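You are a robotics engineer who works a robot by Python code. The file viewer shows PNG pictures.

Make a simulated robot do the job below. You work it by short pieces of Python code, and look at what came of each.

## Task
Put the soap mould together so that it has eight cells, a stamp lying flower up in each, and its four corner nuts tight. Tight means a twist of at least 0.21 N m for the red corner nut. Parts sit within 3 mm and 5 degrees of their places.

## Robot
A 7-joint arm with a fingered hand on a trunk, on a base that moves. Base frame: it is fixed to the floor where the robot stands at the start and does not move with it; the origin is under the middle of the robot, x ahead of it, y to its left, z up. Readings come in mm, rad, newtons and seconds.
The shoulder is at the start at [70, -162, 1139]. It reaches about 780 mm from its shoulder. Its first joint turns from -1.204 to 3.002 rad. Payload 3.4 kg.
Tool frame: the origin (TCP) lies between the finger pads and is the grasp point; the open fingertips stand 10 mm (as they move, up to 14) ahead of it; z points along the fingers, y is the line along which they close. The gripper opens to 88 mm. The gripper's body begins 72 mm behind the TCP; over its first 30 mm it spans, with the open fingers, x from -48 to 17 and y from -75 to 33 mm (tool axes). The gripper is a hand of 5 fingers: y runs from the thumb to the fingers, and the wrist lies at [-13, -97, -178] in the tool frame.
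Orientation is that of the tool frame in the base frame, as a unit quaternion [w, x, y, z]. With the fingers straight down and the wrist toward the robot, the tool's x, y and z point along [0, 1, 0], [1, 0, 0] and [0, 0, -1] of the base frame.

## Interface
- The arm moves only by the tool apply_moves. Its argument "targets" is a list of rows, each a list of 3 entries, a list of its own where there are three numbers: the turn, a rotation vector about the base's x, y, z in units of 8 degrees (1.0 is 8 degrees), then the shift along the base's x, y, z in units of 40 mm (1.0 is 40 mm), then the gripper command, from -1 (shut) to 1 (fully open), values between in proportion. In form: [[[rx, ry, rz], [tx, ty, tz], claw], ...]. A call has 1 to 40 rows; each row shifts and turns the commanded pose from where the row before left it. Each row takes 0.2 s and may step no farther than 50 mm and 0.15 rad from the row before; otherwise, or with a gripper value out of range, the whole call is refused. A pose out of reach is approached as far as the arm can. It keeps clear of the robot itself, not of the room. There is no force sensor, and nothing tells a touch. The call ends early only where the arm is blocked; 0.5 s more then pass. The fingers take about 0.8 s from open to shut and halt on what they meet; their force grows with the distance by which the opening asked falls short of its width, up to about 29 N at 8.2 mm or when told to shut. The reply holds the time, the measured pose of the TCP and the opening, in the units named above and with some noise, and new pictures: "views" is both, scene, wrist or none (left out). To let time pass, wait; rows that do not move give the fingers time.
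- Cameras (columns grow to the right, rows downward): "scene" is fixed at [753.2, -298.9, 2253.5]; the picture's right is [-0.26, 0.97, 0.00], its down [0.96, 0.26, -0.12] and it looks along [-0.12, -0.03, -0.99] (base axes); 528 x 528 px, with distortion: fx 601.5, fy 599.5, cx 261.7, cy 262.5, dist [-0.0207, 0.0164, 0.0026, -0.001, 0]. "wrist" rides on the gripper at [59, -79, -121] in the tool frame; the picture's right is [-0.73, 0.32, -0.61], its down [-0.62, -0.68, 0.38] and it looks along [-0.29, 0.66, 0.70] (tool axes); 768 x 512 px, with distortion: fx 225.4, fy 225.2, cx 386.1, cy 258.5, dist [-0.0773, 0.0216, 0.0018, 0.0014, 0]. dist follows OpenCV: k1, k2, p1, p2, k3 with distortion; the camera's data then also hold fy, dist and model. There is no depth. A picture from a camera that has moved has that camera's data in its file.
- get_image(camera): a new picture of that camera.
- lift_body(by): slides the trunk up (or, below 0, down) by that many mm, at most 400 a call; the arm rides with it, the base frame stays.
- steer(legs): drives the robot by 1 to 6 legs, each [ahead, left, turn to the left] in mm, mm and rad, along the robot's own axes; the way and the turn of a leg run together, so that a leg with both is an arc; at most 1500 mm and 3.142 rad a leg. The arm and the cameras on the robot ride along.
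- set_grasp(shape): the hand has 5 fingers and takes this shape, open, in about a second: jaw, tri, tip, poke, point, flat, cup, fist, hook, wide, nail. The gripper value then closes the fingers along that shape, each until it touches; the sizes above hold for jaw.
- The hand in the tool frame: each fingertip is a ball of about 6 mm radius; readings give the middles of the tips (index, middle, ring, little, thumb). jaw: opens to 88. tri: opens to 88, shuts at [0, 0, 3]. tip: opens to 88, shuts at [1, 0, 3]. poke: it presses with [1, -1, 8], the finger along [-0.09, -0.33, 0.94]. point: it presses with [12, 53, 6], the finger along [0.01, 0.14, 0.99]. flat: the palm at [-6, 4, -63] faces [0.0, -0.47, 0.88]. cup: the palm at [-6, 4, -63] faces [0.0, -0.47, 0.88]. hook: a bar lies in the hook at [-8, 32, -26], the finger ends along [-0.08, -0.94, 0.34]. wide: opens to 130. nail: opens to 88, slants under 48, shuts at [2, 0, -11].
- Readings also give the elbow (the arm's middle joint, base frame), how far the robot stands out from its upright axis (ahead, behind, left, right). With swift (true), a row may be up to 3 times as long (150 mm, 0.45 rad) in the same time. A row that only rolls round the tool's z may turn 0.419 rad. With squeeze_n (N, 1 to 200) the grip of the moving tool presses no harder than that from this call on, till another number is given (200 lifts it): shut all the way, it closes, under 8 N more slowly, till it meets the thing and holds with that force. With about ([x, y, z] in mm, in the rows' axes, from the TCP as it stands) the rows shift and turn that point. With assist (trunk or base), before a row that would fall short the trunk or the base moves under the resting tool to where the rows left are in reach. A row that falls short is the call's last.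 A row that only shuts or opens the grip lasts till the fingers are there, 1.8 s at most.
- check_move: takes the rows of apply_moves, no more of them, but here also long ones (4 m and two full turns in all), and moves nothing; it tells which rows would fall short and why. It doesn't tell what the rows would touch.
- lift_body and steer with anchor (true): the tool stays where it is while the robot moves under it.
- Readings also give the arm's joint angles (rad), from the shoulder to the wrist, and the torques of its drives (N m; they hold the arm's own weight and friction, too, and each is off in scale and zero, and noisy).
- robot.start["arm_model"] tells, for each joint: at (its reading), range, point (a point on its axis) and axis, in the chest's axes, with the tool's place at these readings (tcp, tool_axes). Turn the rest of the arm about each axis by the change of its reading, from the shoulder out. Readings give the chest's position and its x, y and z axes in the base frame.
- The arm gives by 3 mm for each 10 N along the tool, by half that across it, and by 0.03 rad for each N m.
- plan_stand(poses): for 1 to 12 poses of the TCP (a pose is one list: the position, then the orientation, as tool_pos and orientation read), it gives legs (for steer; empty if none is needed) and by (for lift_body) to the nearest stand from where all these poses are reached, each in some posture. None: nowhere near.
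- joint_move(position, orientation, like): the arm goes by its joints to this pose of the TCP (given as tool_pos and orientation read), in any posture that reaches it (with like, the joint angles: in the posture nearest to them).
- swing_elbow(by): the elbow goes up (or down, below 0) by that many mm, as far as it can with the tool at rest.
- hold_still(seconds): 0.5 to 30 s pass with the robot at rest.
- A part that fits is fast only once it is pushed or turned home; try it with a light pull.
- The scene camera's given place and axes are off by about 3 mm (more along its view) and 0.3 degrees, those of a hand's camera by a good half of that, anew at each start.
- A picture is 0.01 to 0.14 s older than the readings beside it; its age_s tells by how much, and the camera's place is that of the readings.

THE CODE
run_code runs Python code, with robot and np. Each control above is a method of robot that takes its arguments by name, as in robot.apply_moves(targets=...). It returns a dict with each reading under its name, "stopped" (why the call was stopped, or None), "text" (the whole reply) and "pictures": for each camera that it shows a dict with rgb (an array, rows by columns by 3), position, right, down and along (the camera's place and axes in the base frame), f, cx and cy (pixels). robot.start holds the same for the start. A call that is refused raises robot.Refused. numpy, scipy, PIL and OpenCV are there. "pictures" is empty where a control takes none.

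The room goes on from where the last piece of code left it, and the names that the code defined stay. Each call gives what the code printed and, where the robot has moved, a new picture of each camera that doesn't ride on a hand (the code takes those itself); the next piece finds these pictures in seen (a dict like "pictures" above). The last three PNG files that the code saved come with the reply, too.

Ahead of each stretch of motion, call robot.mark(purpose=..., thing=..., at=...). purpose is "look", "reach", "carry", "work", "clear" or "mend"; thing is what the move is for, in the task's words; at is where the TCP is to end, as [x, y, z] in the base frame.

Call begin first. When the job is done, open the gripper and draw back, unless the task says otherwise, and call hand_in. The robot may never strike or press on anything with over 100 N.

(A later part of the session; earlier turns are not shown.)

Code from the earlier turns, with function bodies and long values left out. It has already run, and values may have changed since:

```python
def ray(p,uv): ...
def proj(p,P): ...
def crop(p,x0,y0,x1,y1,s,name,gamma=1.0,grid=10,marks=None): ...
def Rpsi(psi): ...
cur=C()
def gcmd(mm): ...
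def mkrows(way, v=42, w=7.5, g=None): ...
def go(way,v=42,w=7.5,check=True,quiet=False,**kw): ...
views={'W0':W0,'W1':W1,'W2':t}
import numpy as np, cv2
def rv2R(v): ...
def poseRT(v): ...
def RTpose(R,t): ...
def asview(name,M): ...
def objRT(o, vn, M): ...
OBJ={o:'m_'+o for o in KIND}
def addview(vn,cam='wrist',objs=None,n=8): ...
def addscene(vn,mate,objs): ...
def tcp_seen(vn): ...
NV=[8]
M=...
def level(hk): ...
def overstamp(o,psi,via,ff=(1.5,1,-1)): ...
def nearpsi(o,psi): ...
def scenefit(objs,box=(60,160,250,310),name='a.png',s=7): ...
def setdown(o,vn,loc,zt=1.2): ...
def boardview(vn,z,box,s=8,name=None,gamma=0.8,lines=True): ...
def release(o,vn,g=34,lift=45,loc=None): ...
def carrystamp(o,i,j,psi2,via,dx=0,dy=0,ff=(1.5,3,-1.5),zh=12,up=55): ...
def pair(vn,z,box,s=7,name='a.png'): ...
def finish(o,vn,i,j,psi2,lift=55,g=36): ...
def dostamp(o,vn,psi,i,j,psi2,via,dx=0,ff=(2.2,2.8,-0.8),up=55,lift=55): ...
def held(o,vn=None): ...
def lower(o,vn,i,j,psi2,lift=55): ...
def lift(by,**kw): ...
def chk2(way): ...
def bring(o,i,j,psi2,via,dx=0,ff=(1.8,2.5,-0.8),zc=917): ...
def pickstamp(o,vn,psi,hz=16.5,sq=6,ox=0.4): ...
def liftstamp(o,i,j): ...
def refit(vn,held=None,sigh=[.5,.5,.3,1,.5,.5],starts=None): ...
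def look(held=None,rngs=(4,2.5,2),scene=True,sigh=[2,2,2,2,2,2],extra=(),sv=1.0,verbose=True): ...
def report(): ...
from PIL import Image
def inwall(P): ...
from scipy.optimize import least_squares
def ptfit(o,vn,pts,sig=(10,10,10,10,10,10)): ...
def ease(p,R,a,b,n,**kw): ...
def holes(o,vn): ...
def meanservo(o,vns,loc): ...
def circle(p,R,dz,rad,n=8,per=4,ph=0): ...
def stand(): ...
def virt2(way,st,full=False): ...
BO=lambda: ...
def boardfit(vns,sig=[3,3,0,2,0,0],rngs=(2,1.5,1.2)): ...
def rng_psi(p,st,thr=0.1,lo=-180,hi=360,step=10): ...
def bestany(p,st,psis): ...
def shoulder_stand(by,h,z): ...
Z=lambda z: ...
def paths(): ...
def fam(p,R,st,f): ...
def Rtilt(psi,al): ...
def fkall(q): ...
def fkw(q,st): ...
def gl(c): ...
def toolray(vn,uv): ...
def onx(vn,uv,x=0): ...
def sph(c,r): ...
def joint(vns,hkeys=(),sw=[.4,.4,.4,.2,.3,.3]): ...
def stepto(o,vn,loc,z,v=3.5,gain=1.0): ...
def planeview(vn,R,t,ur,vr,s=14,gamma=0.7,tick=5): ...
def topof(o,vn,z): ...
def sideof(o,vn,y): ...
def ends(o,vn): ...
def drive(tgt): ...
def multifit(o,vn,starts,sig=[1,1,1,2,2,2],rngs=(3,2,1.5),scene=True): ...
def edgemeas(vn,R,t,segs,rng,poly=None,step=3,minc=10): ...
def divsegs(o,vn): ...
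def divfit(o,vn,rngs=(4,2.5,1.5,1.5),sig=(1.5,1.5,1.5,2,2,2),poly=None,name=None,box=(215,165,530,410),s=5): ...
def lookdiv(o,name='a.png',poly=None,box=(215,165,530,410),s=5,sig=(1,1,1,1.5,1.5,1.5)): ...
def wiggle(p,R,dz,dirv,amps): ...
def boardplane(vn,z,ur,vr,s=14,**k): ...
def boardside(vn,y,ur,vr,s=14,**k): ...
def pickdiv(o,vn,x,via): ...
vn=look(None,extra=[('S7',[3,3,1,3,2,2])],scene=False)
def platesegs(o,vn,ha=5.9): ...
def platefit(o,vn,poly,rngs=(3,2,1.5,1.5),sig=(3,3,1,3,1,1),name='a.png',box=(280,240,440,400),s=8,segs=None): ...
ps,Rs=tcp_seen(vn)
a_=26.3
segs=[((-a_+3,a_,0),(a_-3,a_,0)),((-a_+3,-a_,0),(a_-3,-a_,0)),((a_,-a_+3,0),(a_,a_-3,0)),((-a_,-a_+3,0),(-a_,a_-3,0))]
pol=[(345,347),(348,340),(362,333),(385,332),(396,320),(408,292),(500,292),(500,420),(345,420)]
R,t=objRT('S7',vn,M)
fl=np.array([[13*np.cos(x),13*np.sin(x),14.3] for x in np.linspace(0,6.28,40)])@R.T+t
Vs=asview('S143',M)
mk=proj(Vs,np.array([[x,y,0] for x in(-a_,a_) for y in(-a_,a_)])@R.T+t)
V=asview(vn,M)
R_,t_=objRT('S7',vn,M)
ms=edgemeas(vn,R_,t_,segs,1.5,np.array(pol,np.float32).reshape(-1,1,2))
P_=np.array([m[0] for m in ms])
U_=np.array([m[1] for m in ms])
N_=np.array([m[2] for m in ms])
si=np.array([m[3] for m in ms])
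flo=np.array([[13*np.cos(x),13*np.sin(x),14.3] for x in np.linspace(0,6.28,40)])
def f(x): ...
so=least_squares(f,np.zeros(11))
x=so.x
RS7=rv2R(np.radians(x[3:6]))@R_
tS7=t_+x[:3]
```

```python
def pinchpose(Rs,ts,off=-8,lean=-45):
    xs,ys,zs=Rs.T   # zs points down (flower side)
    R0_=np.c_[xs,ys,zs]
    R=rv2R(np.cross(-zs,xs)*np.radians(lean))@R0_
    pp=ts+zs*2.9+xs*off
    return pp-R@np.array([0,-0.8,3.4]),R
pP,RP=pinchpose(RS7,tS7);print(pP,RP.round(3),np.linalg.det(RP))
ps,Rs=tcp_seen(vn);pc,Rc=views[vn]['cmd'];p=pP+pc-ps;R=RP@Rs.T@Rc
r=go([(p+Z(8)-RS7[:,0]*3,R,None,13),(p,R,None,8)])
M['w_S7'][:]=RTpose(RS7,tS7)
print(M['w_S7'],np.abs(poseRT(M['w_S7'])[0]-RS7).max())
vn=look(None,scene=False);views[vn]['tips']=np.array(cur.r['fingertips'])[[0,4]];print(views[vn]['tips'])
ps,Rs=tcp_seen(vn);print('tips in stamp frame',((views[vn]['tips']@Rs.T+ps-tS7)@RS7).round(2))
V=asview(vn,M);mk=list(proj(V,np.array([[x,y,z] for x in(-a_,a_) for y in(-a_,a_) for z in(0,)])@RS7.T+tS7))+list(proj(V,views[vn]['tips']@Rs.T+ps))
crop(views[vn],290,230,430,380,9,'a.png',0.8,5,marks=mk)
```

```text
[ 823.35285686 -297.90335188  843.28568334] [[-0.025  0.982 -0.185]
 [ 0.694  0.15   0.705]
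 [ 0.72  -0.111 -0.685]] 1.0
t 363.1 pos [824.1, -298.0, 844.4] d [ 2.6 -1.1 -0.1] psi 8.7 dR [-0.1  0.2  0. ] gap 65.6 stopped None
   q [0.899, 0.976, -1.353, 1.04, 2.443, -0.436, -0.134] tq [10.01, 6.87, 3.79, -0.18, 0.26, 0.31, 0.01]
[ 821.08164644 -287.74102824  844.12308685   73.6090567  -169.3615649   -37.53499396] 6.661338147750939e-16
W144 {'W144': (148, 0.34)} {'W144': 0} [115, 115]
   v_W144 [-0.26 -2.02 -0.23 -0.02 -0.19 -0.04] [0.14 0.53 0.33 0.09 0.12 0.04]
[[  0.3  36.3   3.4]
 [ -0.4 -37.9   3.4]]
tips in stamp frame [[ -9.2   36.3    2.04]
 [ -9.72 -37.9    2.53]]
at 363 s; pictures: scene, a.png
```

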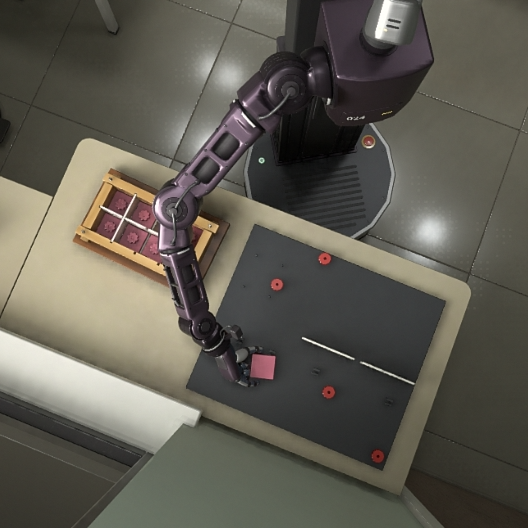

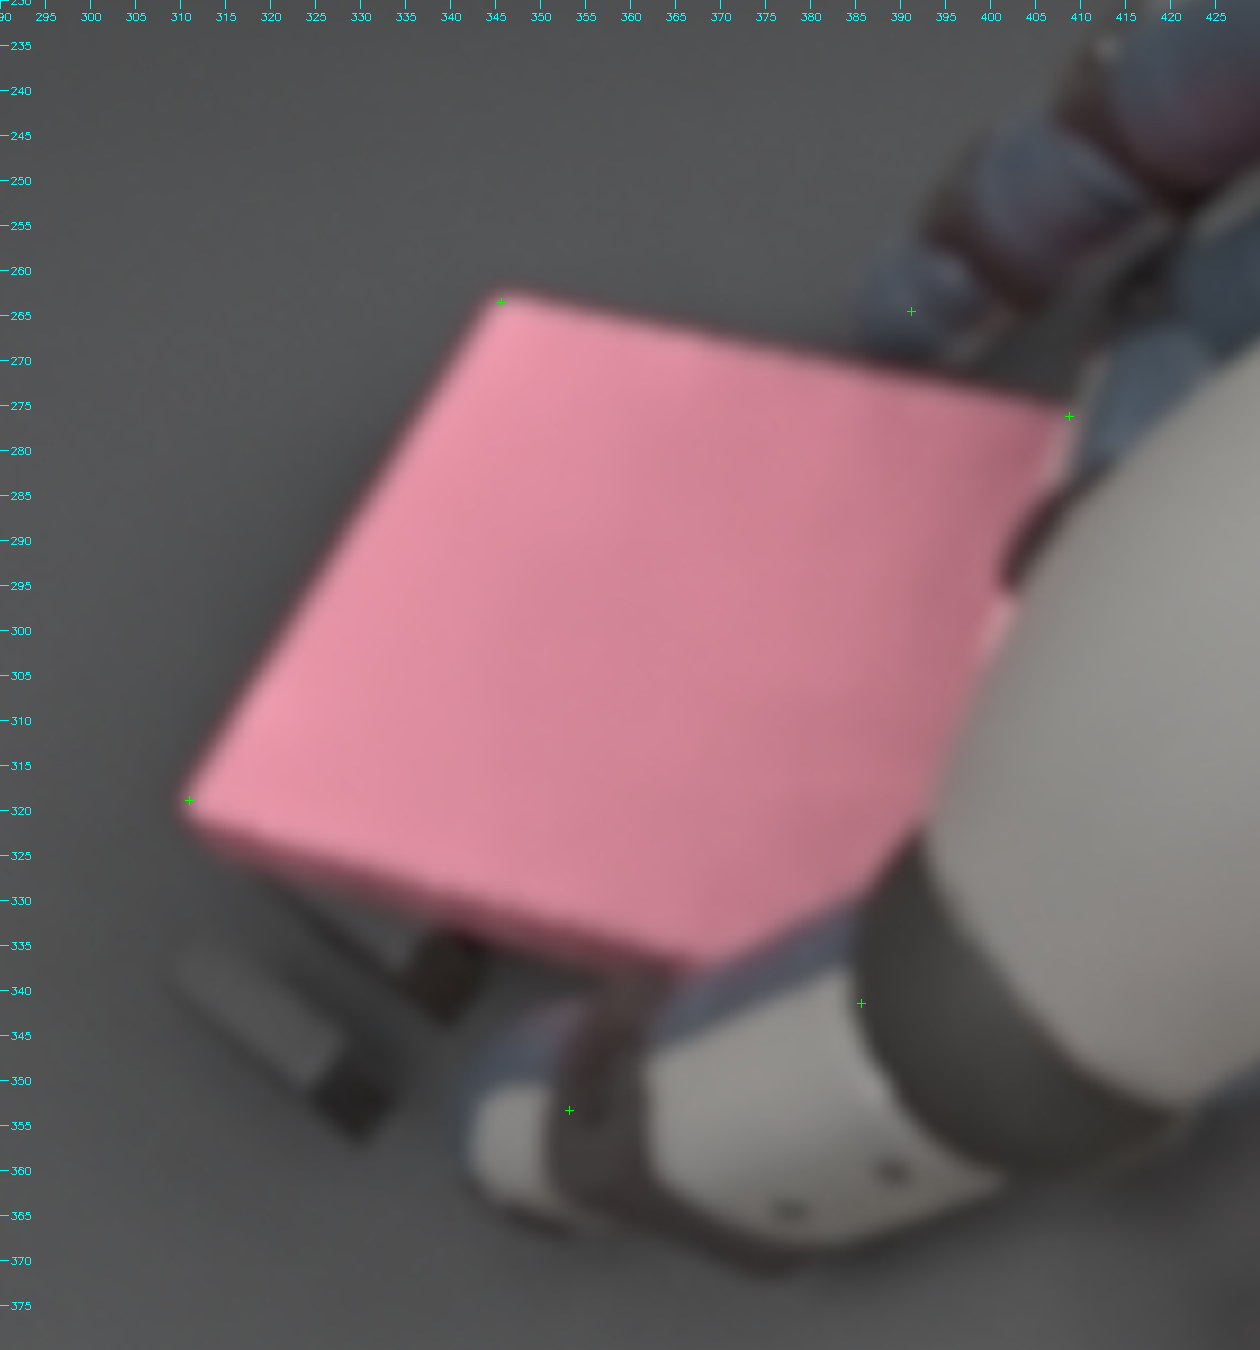

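```python
r=go([(cur.p-Z(0.8),cur.R,gcmd(57))])
r=go([(cur.p,cur.R,-1)],squeeze_n=7);print(r['fingertips'])
v1=look(None,scene=False,verbose=False);tp=np.array(cur.r['fingertips'])[[0,4]];ps,Rs=tcp_seen(v1);print('tips in stamp frame',((tp@Rs.T+ps-tS7)@RS7).round(2))
V=asview(v1,M);mk=list(proj(V,np.array([[x,y,z] for x in(-a_,a_) for y in(-a_,a_) for z in(0,)])@RS7.T+tS7))+list(proj(V,tp@Rs.T+ps))
crop(views[v1],290,230,430,380,9,'a.png',0.8,5,marks=mk)
```

```text
t 364.4 pos [823.7, -297.1, 843.6] d [ 2.2 -0.2 -0.1] psi 8.6 dR [-0.1  0.1 -0. ] gap 57.0 stopped None
   q [0.895, 0.976, -1.351, 1.038, 2.443, -0.436, -0.136] tq [9.71, 6.52, 3.85, -0.19, 0.31, 0.29, 0.0]
t 365.6 pos [823.7, -297.1, 843.6] d [ 2.2 -0.2 -0.1] psi 8.6 dR [-0.1  0.1 -0. ] gap 49.3 stopped None
   q [0.895, 0.976, -1.351, 1.038, 2.443, -0.436, -0.136] tq [9.7, 6.45, 3.91, -0.22, 0.33, 0.31, 0.01]
[[0.1, 31.3, 3.1], [-6.9, -2.5, -45.0], [-20.6, -5.9, -49.9], [-30.2, -7.1, -54.2], [-0.6, -30.7, 3.4]]
tips in stamp frame [[ -8.81  30.78   3.24]
 [ -9.06 -31.22   3.93]]
at 366 s; pictures: scene, a.png
```

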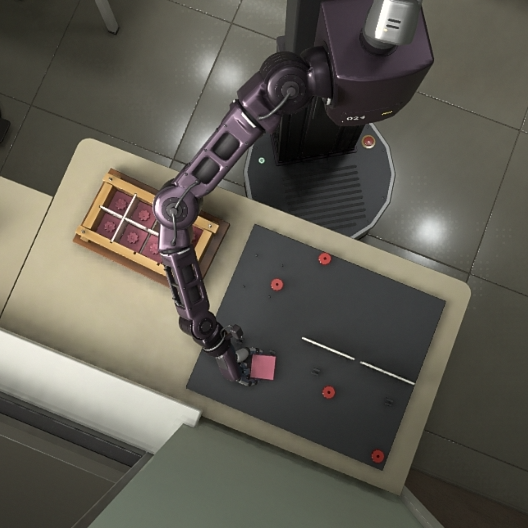

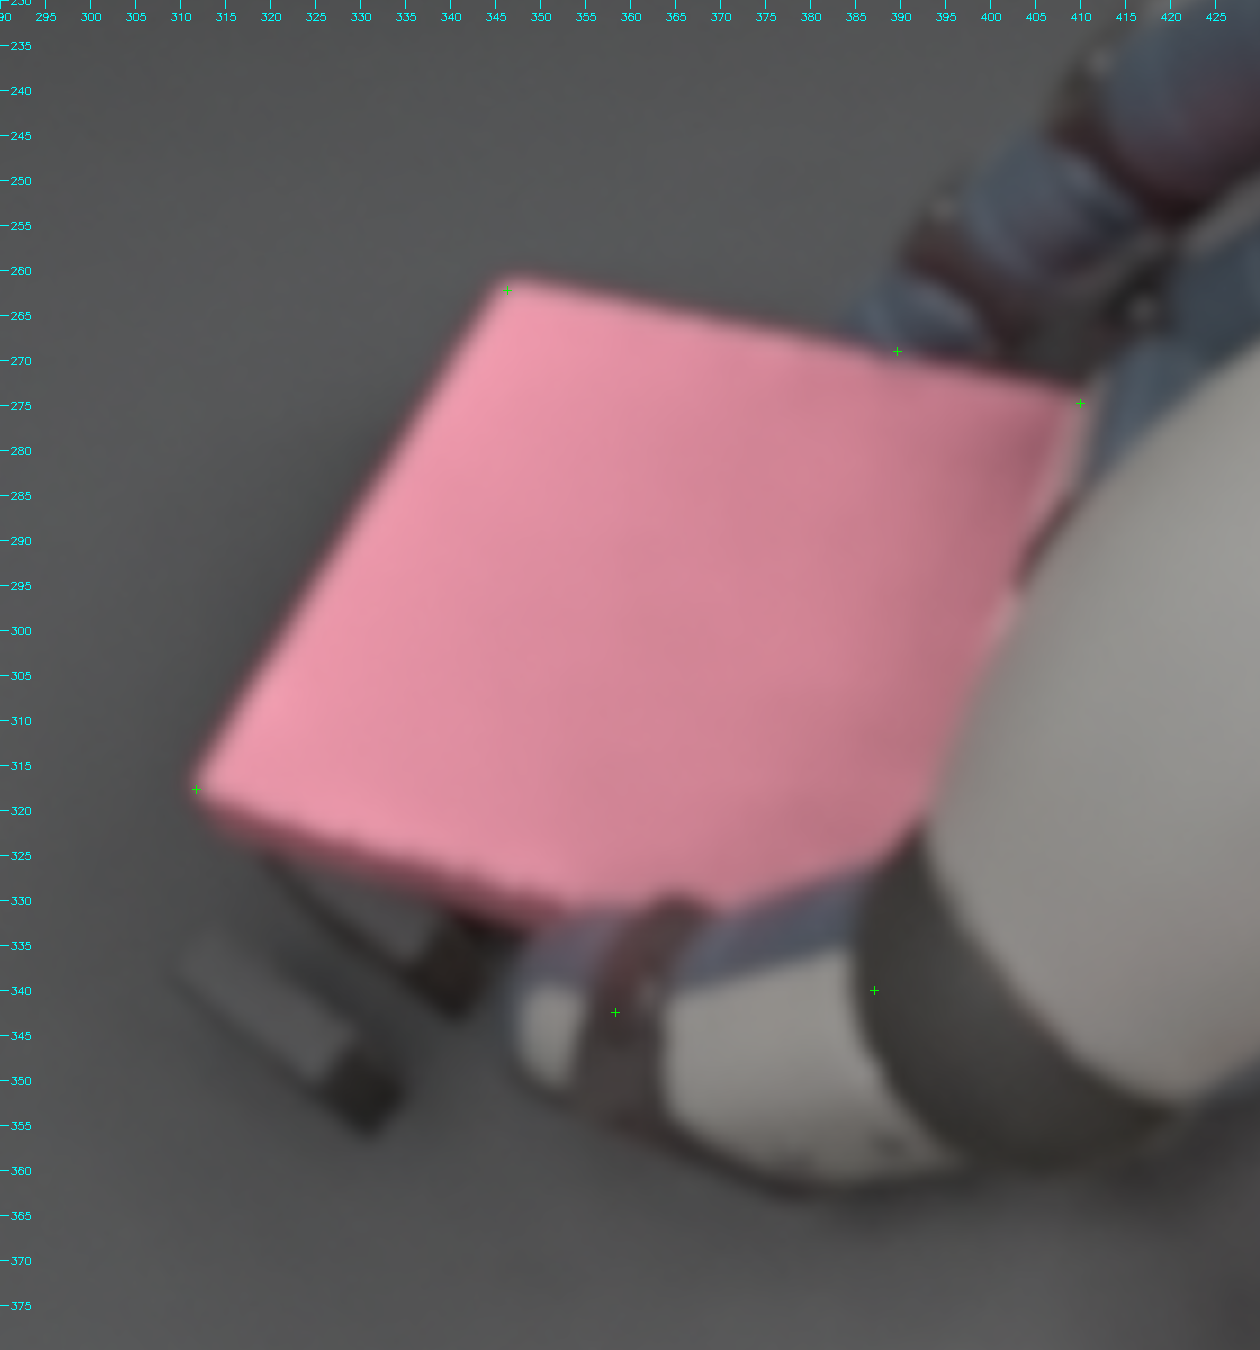

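```python
HS=[Rs.T@RS7,Rs.T@(tS7-ps)]
def heldfit(vn,poly,name='a.png',rngs=(3,2,1.5),box=(290,230,440,390),s=8,sg=(1,1,1,3,3,3),segs=None,fitit=True):
    ps,Rs=tcp_seen(vn);V=asview(vn,M);R0_,t0_=HS[0].copy(),HS[1].copy();poly=np.array(poly,np.float32).reshape(-1,1,2);x=np.zeros(6);piv=np.array([0,0,3.3])
    def pose(x):
        Q=rv2R(np.radians(x[3:]));return Rs@Q@R0_,ps+Rs@(Q@(t0_-piv)+piv+x[:3])
    M['w_S7'][:]=RTpose(*pose(x));views[vn]['objs']['S7']='w_S7';P=U=None
    if fitit:
      for rng in rngs:
        sgs=segs or platesegs('S7',vn)
        ms=edgemeas(vn,*pose(x),sgs,rng,poly);P=np.array([m[0] for m in ms]);U=np.array([m[1] for m in ms]);N=np.array([m[2] for m in ms]);P[:,:2]*=np.where(np.abs(P[:,:2])>26.2,26.7/26.3,1)
        def f(x):
            R,t=pose(x);return np.r_[((proj(V,P@R.T+t)-U)*N).sum(1)/0.3,x/np.array(sg)]
        so=least_squares(f,x,loss='cauchy',f_scale=max(1.3,rng/1.5));x=so.x
      print('dx',x.round(2),len(ms),np.median(np.abs(so.fun[:-6]*.3)).round(2))
    R,t=pose(x);HS[0]=Rs.T@R;HS[1]=Rs.T@(t-ps);M['w_S7'][:]=RTpose(R,t)
    tp=np.array(cur.r['fingertips'])[[0,4]];print('tips in stamp',((tp-HS[1])@HS[0]).round(2).tolist(),'normal',R[:,2].round(3),'x',R[:,0].round(3))
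    C=np.array([[a,b,z] for z in(0,5.8) for a,b in((-a_,-a_),(a_,-a_),(a_,a_),(-a_,a_))]);print('lowest',(C@R.T+t)[:,2].min().round(1))
    im=crop(views[vn],*box,s,None,0.8);uv=(proj(V,C@R.T+t)-box[:2])*s
    for i in range(4):
        for j,col in((0,(0,255,0)),(4,(255,255,0))):
            for fr in np.linspace(0,1,15): q=uv[j+i]*(1-fr)+uv[j+(i+1)%4]*fr;cv2.circle(im,(int(q[0]),int(q[1])),1,col,-1)
    if U is not None:
        for q in (U-box[:2])*s: cv2.circle(im,(int(q[0]),int(q[1])),2,(0,0,255),-1)
    Image.fromarray(im).save(name)
OBJ.pop('S7')
r=go([(cur.p+[1,0,6],cur.R,None,6),(cur.p+[2,-4,20],cur.R,None,8)]);print(r['fingertips'])
vn=look(None,scene=False,verbose=False)
polH=[(345,335),(362,326),(385,322),(392,318),(402,290),(412,280),(412,255),(500,255),(500,420),(345,420)]
heldfit(vn,polH,sg=(1,1,1,3,20,3),rngs=(5,3,2,1.5))
```

```text
t 366.9 pos [823.7, -301.6, 864.2] d [ 0.2 -0.7  0.5] psi 8.6 dR [-0.1  0.1 -0. ] gap 48.5 stopped None
   q [0.946, 1.023, -1.384, 1.1, 2.403, -0.436, -0.061] tq [9.2, 6.68, 4.45, -0.58, 0.41, 0.25, -0.04]
[[0.1, 31.3, 3.1], [-6.2, -1.9, -47.9], [-20.9, -3.7, -54.6], [-30.8, -5.3, -58.7], [-0.6, -30.7, 3.4]]
dx [-0.5   0.72  0.08 -0.36 -2.17 -0.79] 51 0.03
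tips in stamp [[-8.69, 30.06, 3.26], [-8.61, -31.94, 3.08]] normal [-0.095 -0.028 -0.995] x [-0.158  0.987 -0.012]
lowest 855.6
at 367 s; pictures: scene, a.png
```

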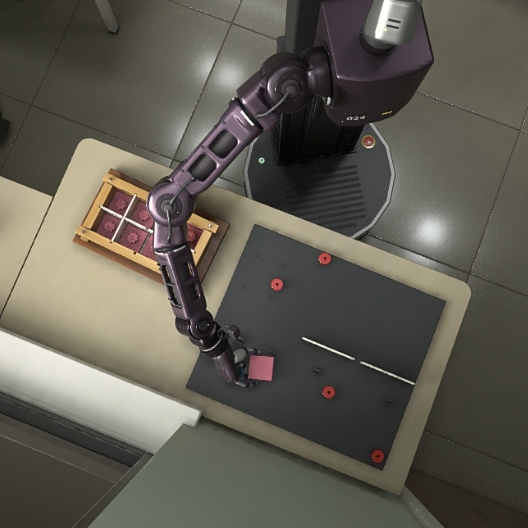

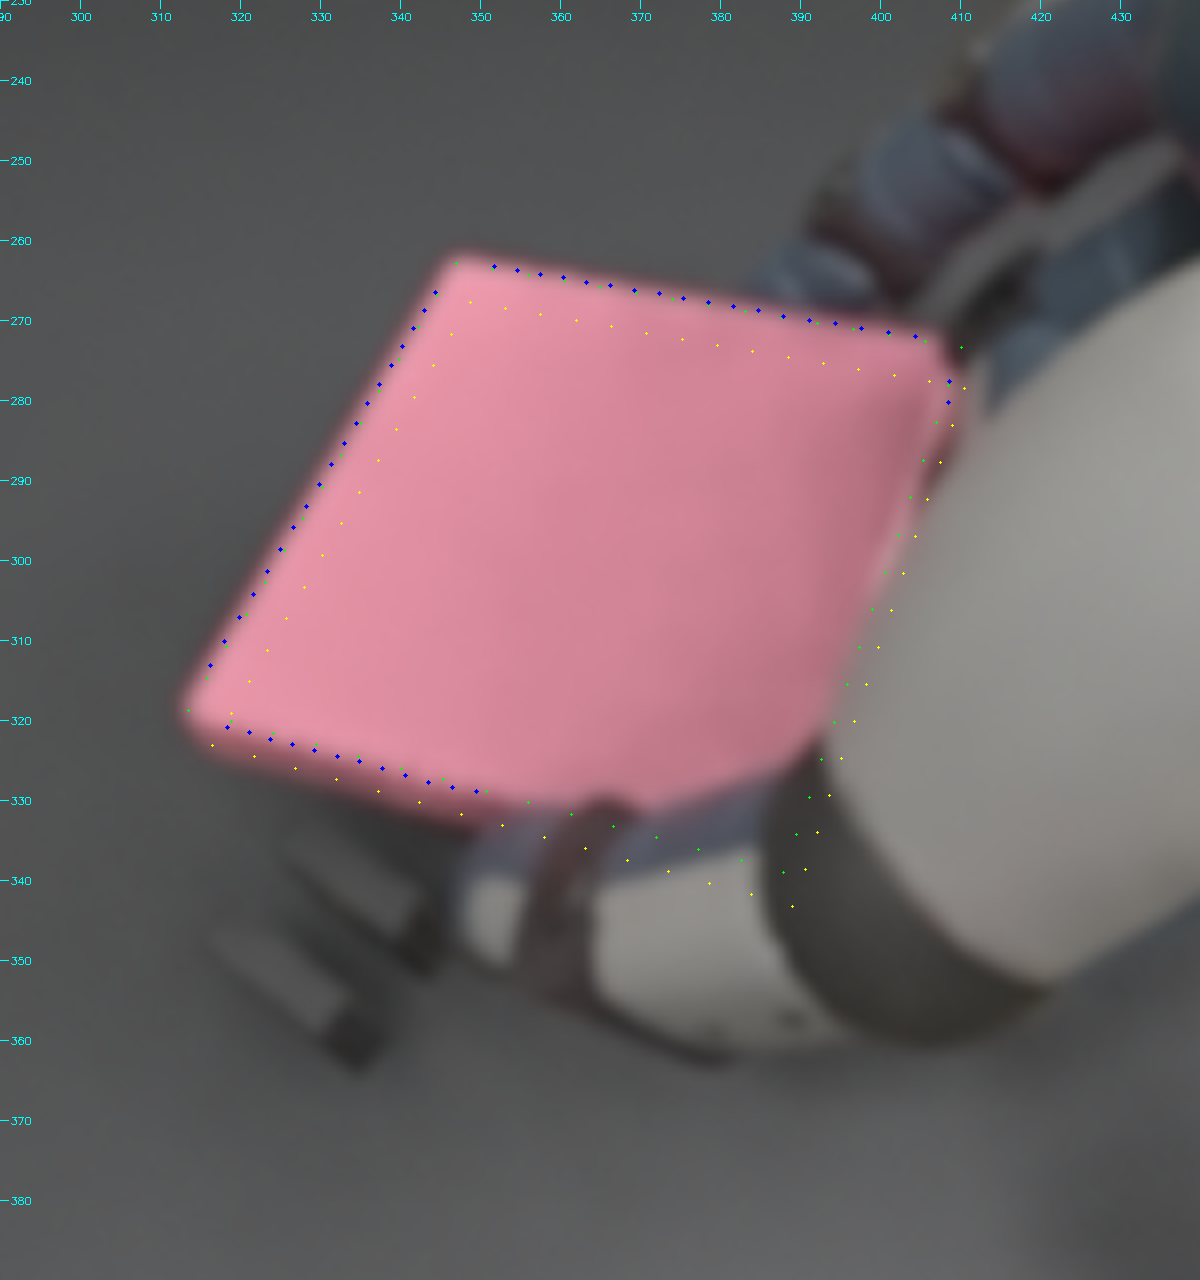

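```python
Vs=asview('S143',M)
for uv in((258,255),(283,265),(245,286),(270,297)):
    d=ray(Vs,np.array([uv],float))[0];o=np.array(Vs['position']);print((o+d*(830-o[2])/d[2]).round(0))
way=[((823,-325,878),Rtilt(17,-26)),((821,-365,882),Rtilt(33,15)),((820,-398,876),Rtilt(48,54)),((820,-400,872),Rtilt(50,60),None,10)]
rows=mkrows(way,25,6)[0];print(len(rows),robot.check_move(targets=rows)['text'][:200])
r=go(way,v=25,w=6);print(r['fingertips'],r['elbow'] if 'elbow' in r else list(r))
vn=look(None,scene=False,verbose=True)
heldfit(vn,polH,sg=(1,1,1,3,20,3),rngs=(5,3,2,1.5))
Image.fromarray(views[vn]['rgb'].astype(np.uint8)).save('b.png')
```

```text
[ 572. -365.  830.]
[ 580. -302.  830.]
[ 652. -376.  830.]
[ 662. -312.  830.]
21 every row is in reach
fingertips at the last pose, as now bent (base frame): [[844.0, -379.0, 870.0], [791.0, -377.0, 902.0], [791.0, -380.0, 917.0], [791.0, -382.0, 928.0], [805.0, -425.0, 870.0]]
t 371.6 pos [821.0, -400.2, 872.0] d [ 1.  -0.2  0. ] psi 49.8 dR [-0.1  0.1 -0.2] gap 48.4 stopped None
   q [1.239, 1.089, -2.009, 1.71, -0.206, -1.037, 0.913] tq [8.32, 3.14, 3.88, -0.14, -0.42, -0.32, 0.04]
[[0.1, 31.3, 3.1], [-6.2, -1.9, -47.9], [-21.0, -2.7, -54.7], [-30.8, -5.3, -58.7], [0.3, -30.5, 2.6]] [552.4, -550.5, 1144.3]
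Traceback (most recent call last):
  File "code194", line 7, in <module>
    vn=look(None,scene=False,verbose=True)
  File "code75", line 23, in look
    SD,st=solve(M,me,fr,iters=3,c=max(0.35,rng/6))
          ~~~~~^^^^^^^^^^^^^^^^^^^^^^^^^^^^^^^^^^^
ValueError: need at least one array to concatenate
at 372 s; pictures: scene
```

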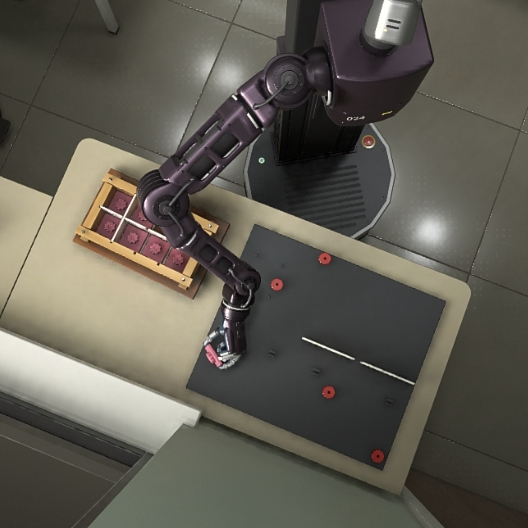

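```python
def plain():
    n=NV[0];NV[0]+=1;vn='W%d'%n;addview(vn,objs=dict(OBJ),n=4);M['v_'+vn][:]=[-0.3,-1.5,-0.3,0,-0.15,0];return vn
vn=plain()
heldfit(vn,polH,sg=(1,1,1,3,20,3),rngs=(5,3,2,1.5))
Image.fromarray(views[vn]['rgb'].astype(np.uint8)).save('b.png')
```

```text
dx [ 0.79  0.23  1.21 -0.67  2.93  0.82] 56 0.03
tips in stamp [[-9.52, 29.86, 2.87], [-10.52, -31.93, 1.6]] normal [ 0.747 -0.617  0.247] x [ 0.198 -0.149 -0.969]
lowest 833.3
at 372 s; pictures: a.png, b.png
```

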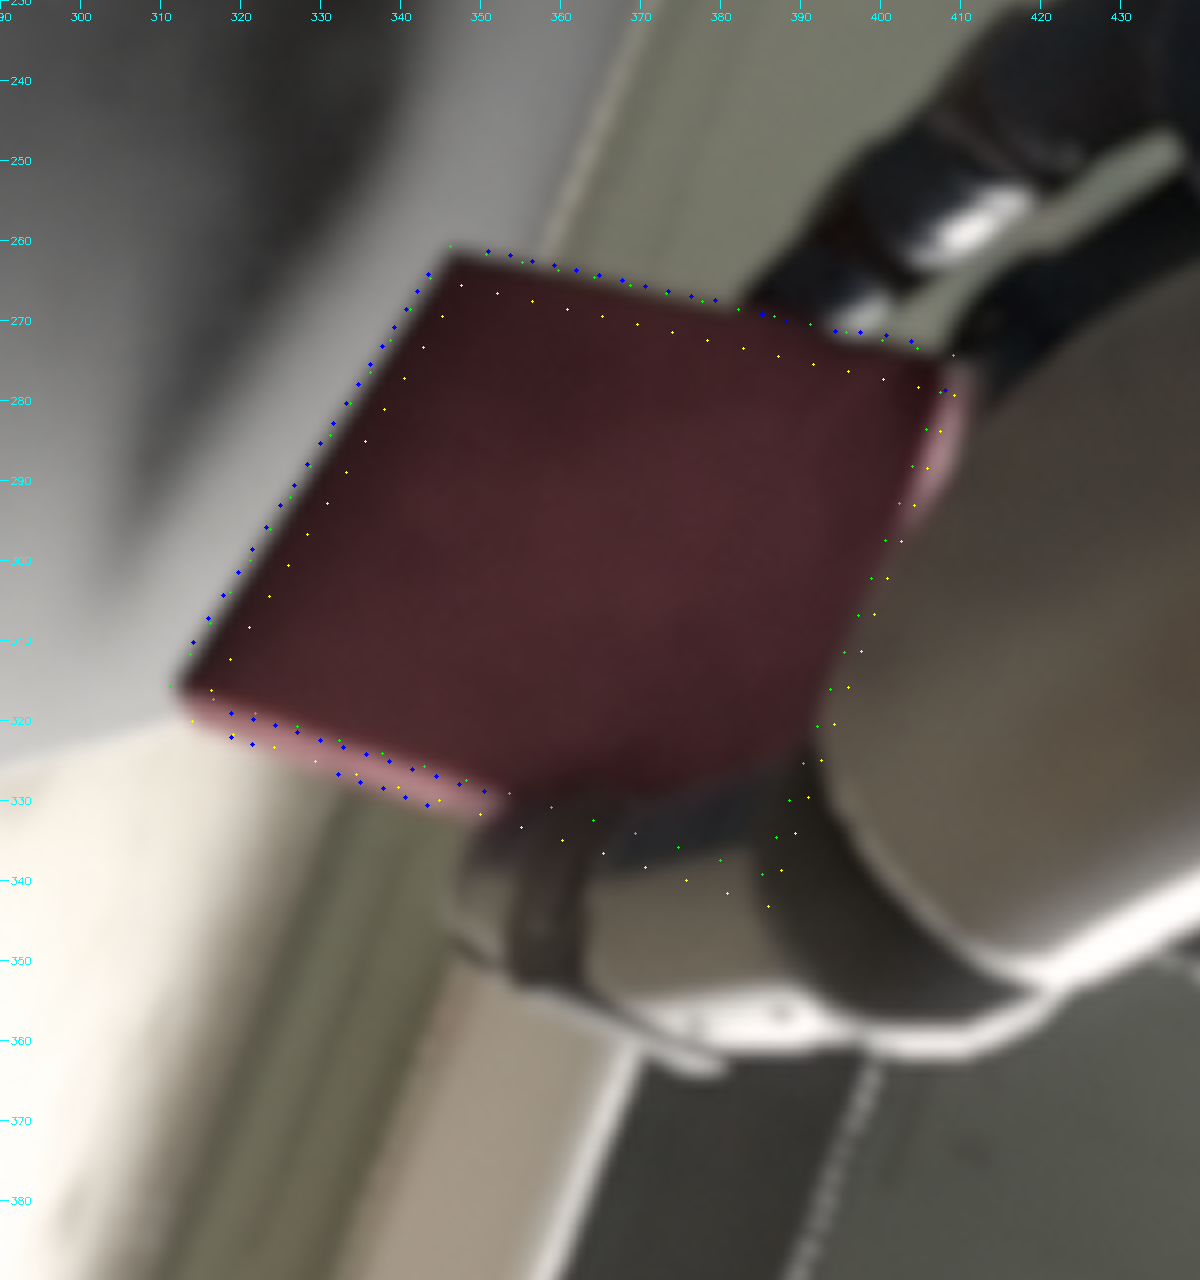

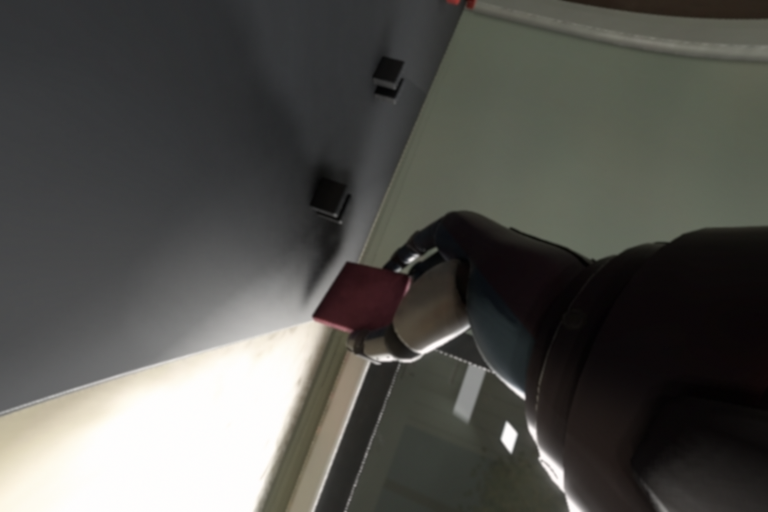

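```python
print([k for k in M if 'mat' in k]);Rm,tm=objRT('mat',vn,M) if 'mat' in views[vn]['objs'] else poseRT(M['w_mat']);print(Rm.round(3),tm)
for sx in(-1,1):
    for sy in(-1,1): print((tm+Rm@np.array([sx*245.7,sy*210.7,0])).round(0))
Rs7,ts7=poseRT(M['w_S7'])
E=np.array([[26.3,y,0] for y in(-26.3,26.3)])@Rs7.T+ts7;print(E.round(1),((E-tm)@Rm).round(1))
```

```text
['m_mat']
Traceback (most recent call last):
  File "code196", line 1, in <module>
    print([k for k in M if 'mat' in k]);Rm,tm=objRT('mat',vn,M) if 'mat' in views[vn]['objs'] else poseRT(M['w_mat']);print(Rm.round(3),tm)
                                                                                                          ~^^^^^^^^^
KeyError: 'w_mat'
at 372 s; pictures: none, as the robot has not moved
```

```python
print(M['m_mat']);Rm,tm=poseRT(M['m_mat'])
for sx in(-1,1):
    for sy in(-1,1): print((tm+Rm@np.array([sx*245.7,sy*210.7,0])).round(0))
Rs7,ts7=poseRT(M['w_S7'])
E=np.array([[26.3,y,0] for y in(-26.3,26.3)])@Rs7.T+ts7;print(E.round(1),((E-tm)@Rm).round(1))
```

```text
[ 737.17055561 -177.22835976    0.          -97.33101667    0.            0.        ]
[560.  93.   0.]
[977.  40.   0.]
[ 497. -394.    0.]
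[ 915. -448.    0.]
[[ 814.5 -428.9  833.3]
 [ 847.9 -388.2  833.9]] [[239.7 108.8 833.3]
 [195.1 136.7 833.9]]
at 372 s; pictures: none, as the robot has not moved
```

```python
u_=Rpsi(50)[:,0];y_=Rpsi(50)[:,1]
ps,Rs=tcp_seen(vn);offp=cur.p-ps;print(offp)
Cc=E.mean(0)+y_*4;Cc[2]=828.3
def arcpose(th,lean,dz=-0.8,L=35.6):
    t=np.radians(th);pp=Cc+L*(np.sin(t)*u_+np.cos(t)*Z(1))+2.6*(-np.cos(t)*u_+np.sin(t)*Z(1))+Z(dz)
    R=Rtilt(50,lean);return pp-R@np.array([0.2,0,3.0])+offp,R
way=[arcpose(14,60,1.5)+(None,5),arcpose(16,60,-0.6)+(None,3),arcpose(24,58)+(None,3.5),arcpose(32,54)+(None,3.5),arcpose(40,48)+(None,3.5)]
print([w[0].round(1) for w in way])
r=go(way,w=3);print(r['fingertips'])
vn=plain()
def predict(th):
    t=np.radians(th);xs=-(np.sin(t)*u_+np.cos(t)*Z(1));zs=-np.cos(t)*u_+np.sin(t)*Z(1);ps,Rs=tcp_seen(vn)
    Rcur=Rs@HS[0];ang=np.arctan2(np.cross(Rcur[:,0],xs)@Rs[:,1],Rcur[:,0]@xs);Q=rv2R(np.array([0,ang,0]));piv=np.array([0,0,3.1])
    HS[0]=Q@HS[0];HS[1]=Q@(HS[1]-piv)+piv;print('pivot',np.degrees(ang).round(1))
predict(40)
heldfit(vn,polH,fitit=False)
```

```text
[-2.938165    4.08024488  1.09231861]
[array([ 824.2, -395.9,  867.7]), array([ 823.3, -395.1,  865.4]), array([ 819.7, -392. ,  863.9]), array([ 816.3, -389.2,  862.1]), array([ 813.2, -386.6,  859.7])]
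t 374.3 pos [815.6, -386.5, 860.2] d [2.4 0.1 0.5] psi 50.0 dR [-0.  -0.2 -0. ] gap 48.0 stopped None
   q [1.295, 1.108, -2.019, 1.707, -0.045, -0.866, 0.929] tq [8.13, 2.5, 3.35, -0.82, -0.25, 0.05, 0.08]
[[0.1, 31.3, 3.1], [-6.2, -1.9, -47.9], [-21.0, -2.7, -54.7], [-30.8, -5.3, -58.7], [0.8, -30.3, 3.3]]
pivot -37.5
tips in stamp [[-9.57, 29.86, 2.84], [-10.07, -31.73, 1.41]] normal [ 0.593 -0.485  0.643] x [ 0.503 -0.401 -0.766]
lowest 827.6
at 374 s; pictures: scene, a.png
```

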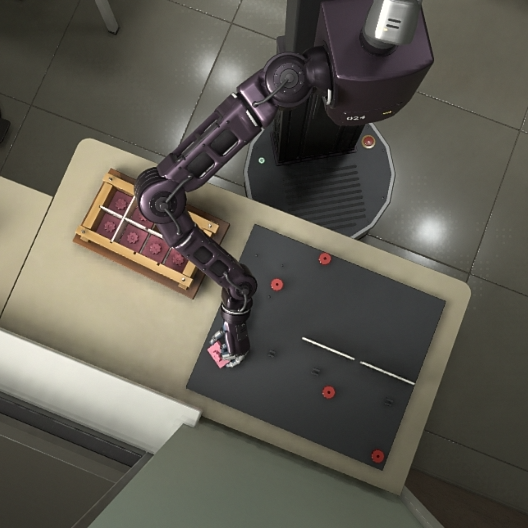

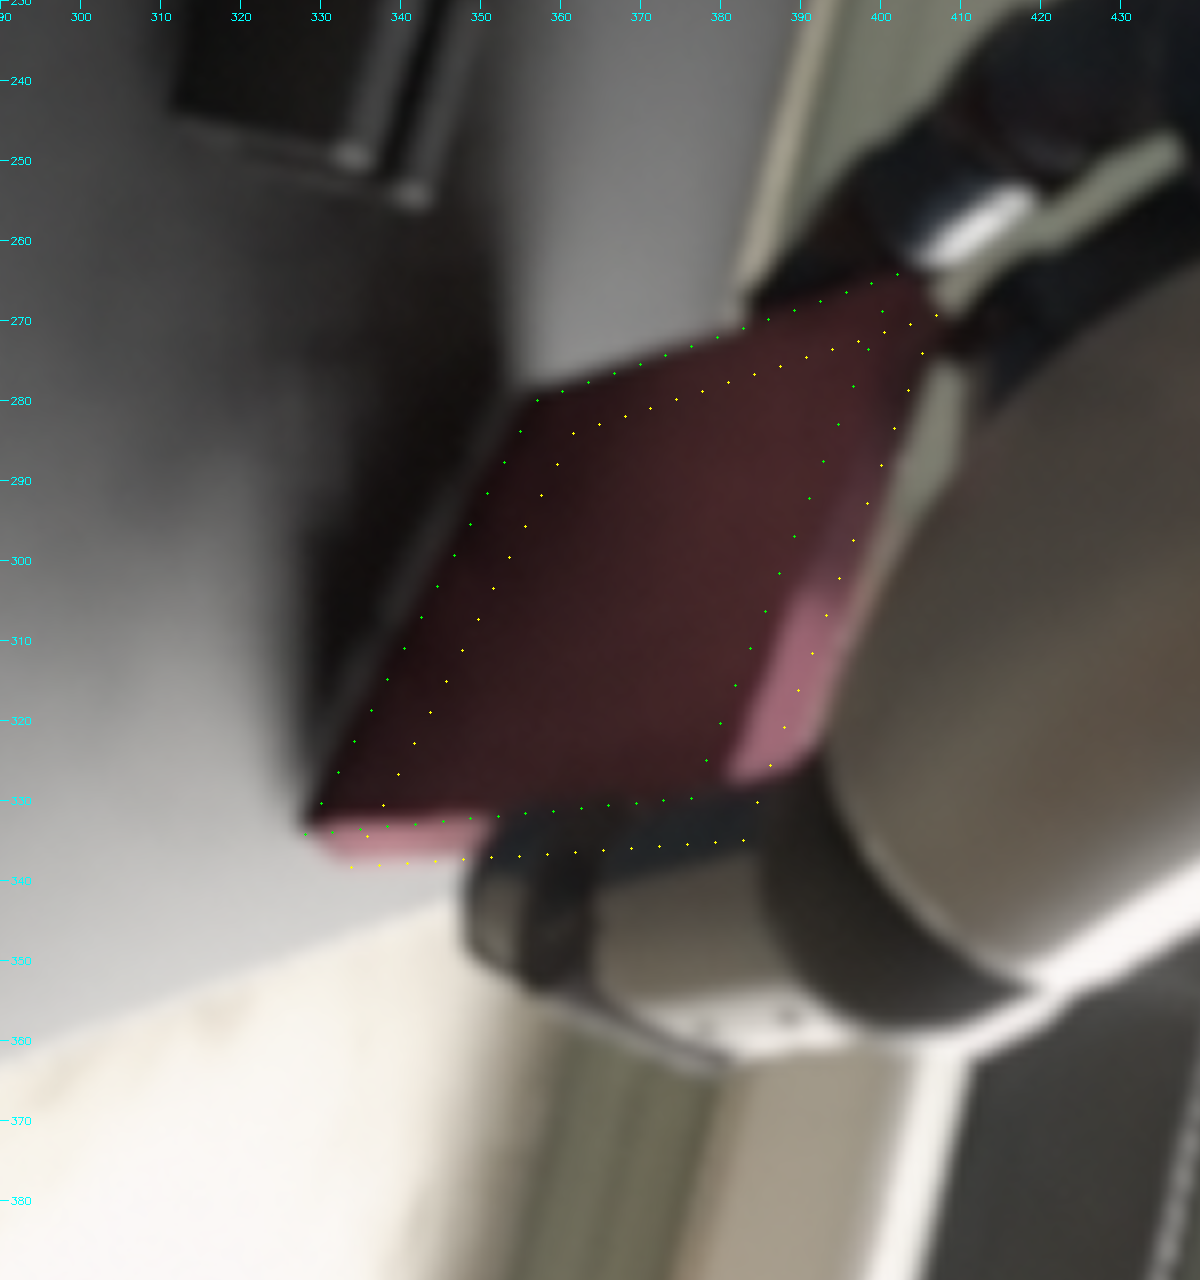

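```python
polH2=[(352,332),(362,326),(380,329),(392,327),(397,312),(412,280),(412,255),(500,255),(500,420),(345,420)]
heldfit(vn,polH2,sg=(1.5,1.5,1.5,3,8,3),rngs=(4,3,2,1.5))
```

```text
dx [-0.47  0.34 -0.63  0.22  3.64 -0.62] 66 0.16
tips in stamp [[-9.03, 29.52, 2.8], [-9.13, -32.05, 0.78]] normal [ 0.63  -0.502  0.593] x [ 0.461 -0.373 -0.805]
lowest 827.2
at 374 s; pictures: a.png
```

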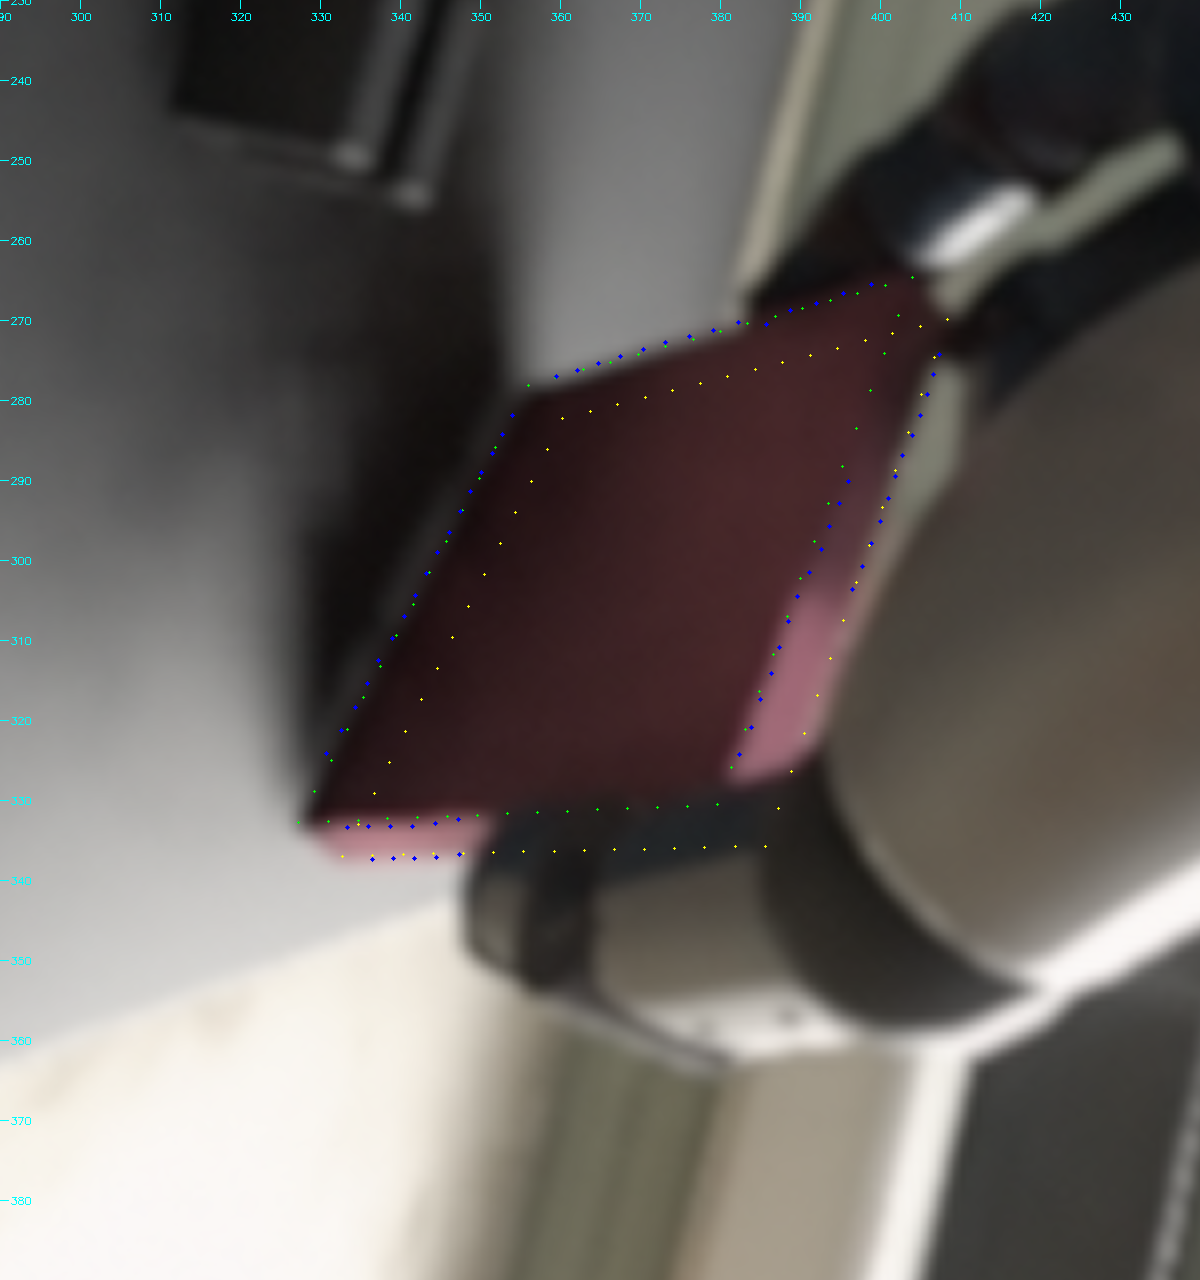

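```python
way=[arcpose(50,38,-0.5)+(None,3.5),arcpose(60,24,-0.3)+(None,3.5),arcpose(68,12,-0.3)+(None,3.5)]
r=go(way,w=4);print(r['fingertips'])
vn=plain();predict(67)
heldfit(vn,polH2,fitit=False)
```

```text
t 377.5 pos [808.6, -382.0, 847.0] d [ 2.6 -1.5 -0.8] psi 50.2 dR [-0.   0.2  0.2] gap 45.6 stopped None
   q [1.676, 1.045, -2.48, 1.428, 1.281, -0.122, 0.248] tq [9.14, 0.05, 3.53, -1.62, 0.16, 0.4, -0.03]
[[1.0, 29.5, 3.6], [-6.2, -1.9, -47.9], [-21.0, -2.7, -54.7], [-30.8, -5.3, -58.7], [0.3, -28.7, 1.3]]
pivot -67.0
tips in stamp [[-9.6, 27.74, 1.88], [-10.76, -30.49, 2.86]] normal [ 0.315 -0.232  0.92 ] x [ 0.712 -0.583 -0.391]
lowest 827.0
at 378 s; pictures: scene, a.png
```

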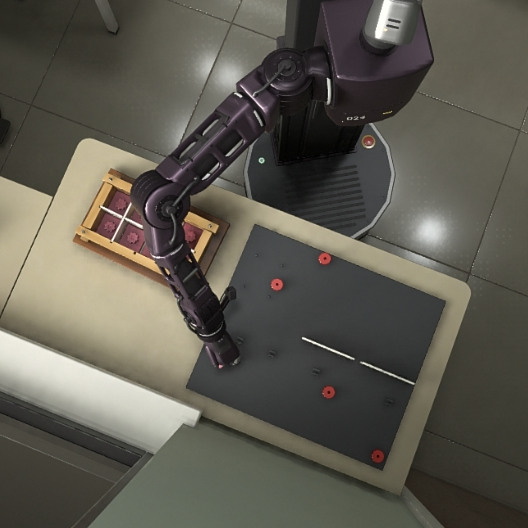

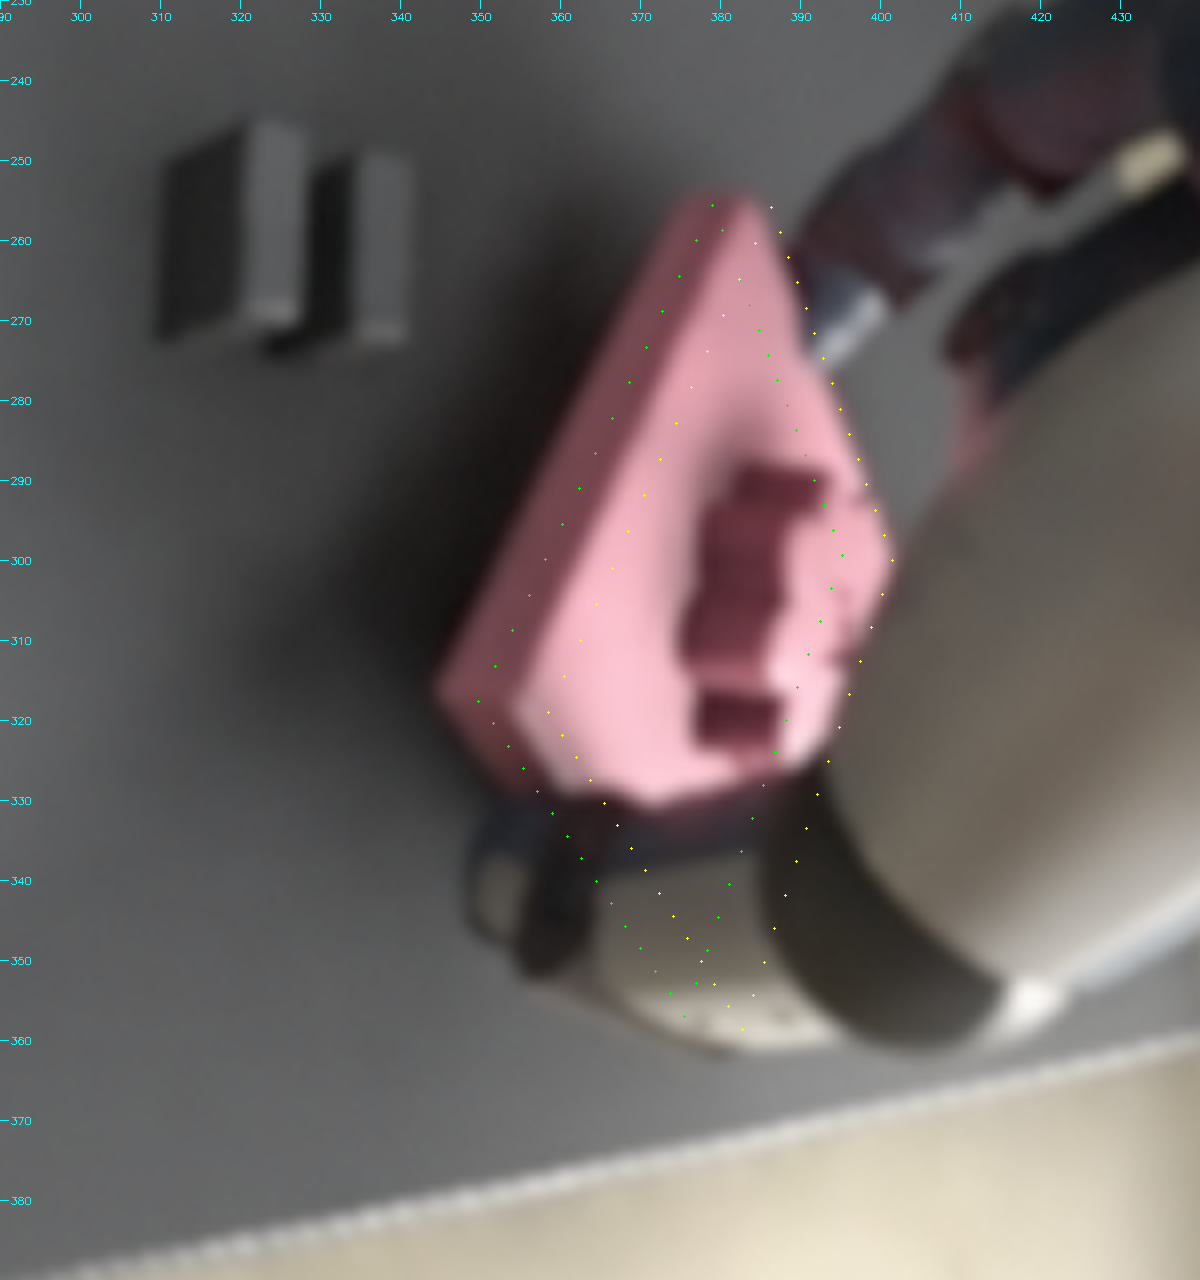

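```python
polH3=[(350,330),(372,328),(390,322),(400,300),(412,280),(412,255),(500,255),(500,420),(345,420)]
HS[1]=HS[1]-HS[0][:,2]*2.5
sg_=[((-a_,-a_+2,0),(-a_,a_-2,0)),((-a_,-a_+2,5.9),(-a_,a_-2,5.9)),((-a_+2,a_,5.9),(a_-2,a_,5.9)),((-a_+1,-a_,0),(0,-a_,0)),((-a_+1,-a_,5.9),(0,-a_,5.9))]
heldfit(vn,polH3,sg=(2,2,2,3,8,3),rngs=(3,2.5,2,1.5),segs=sg_)
```

```text
dx [ 1.57 -1.76 -3.9   0.17 -0.52 -0.31] 61 0.23
tips in stamp [[-6.01, 29.54, 2.26], [-7.32, -28.7, 2.93]] normal [ 0.312 -0.222  0.924] x [ 0.717 -0.583 -0.382]
lowest 828.4
at 378 s; pictures: a.png
```

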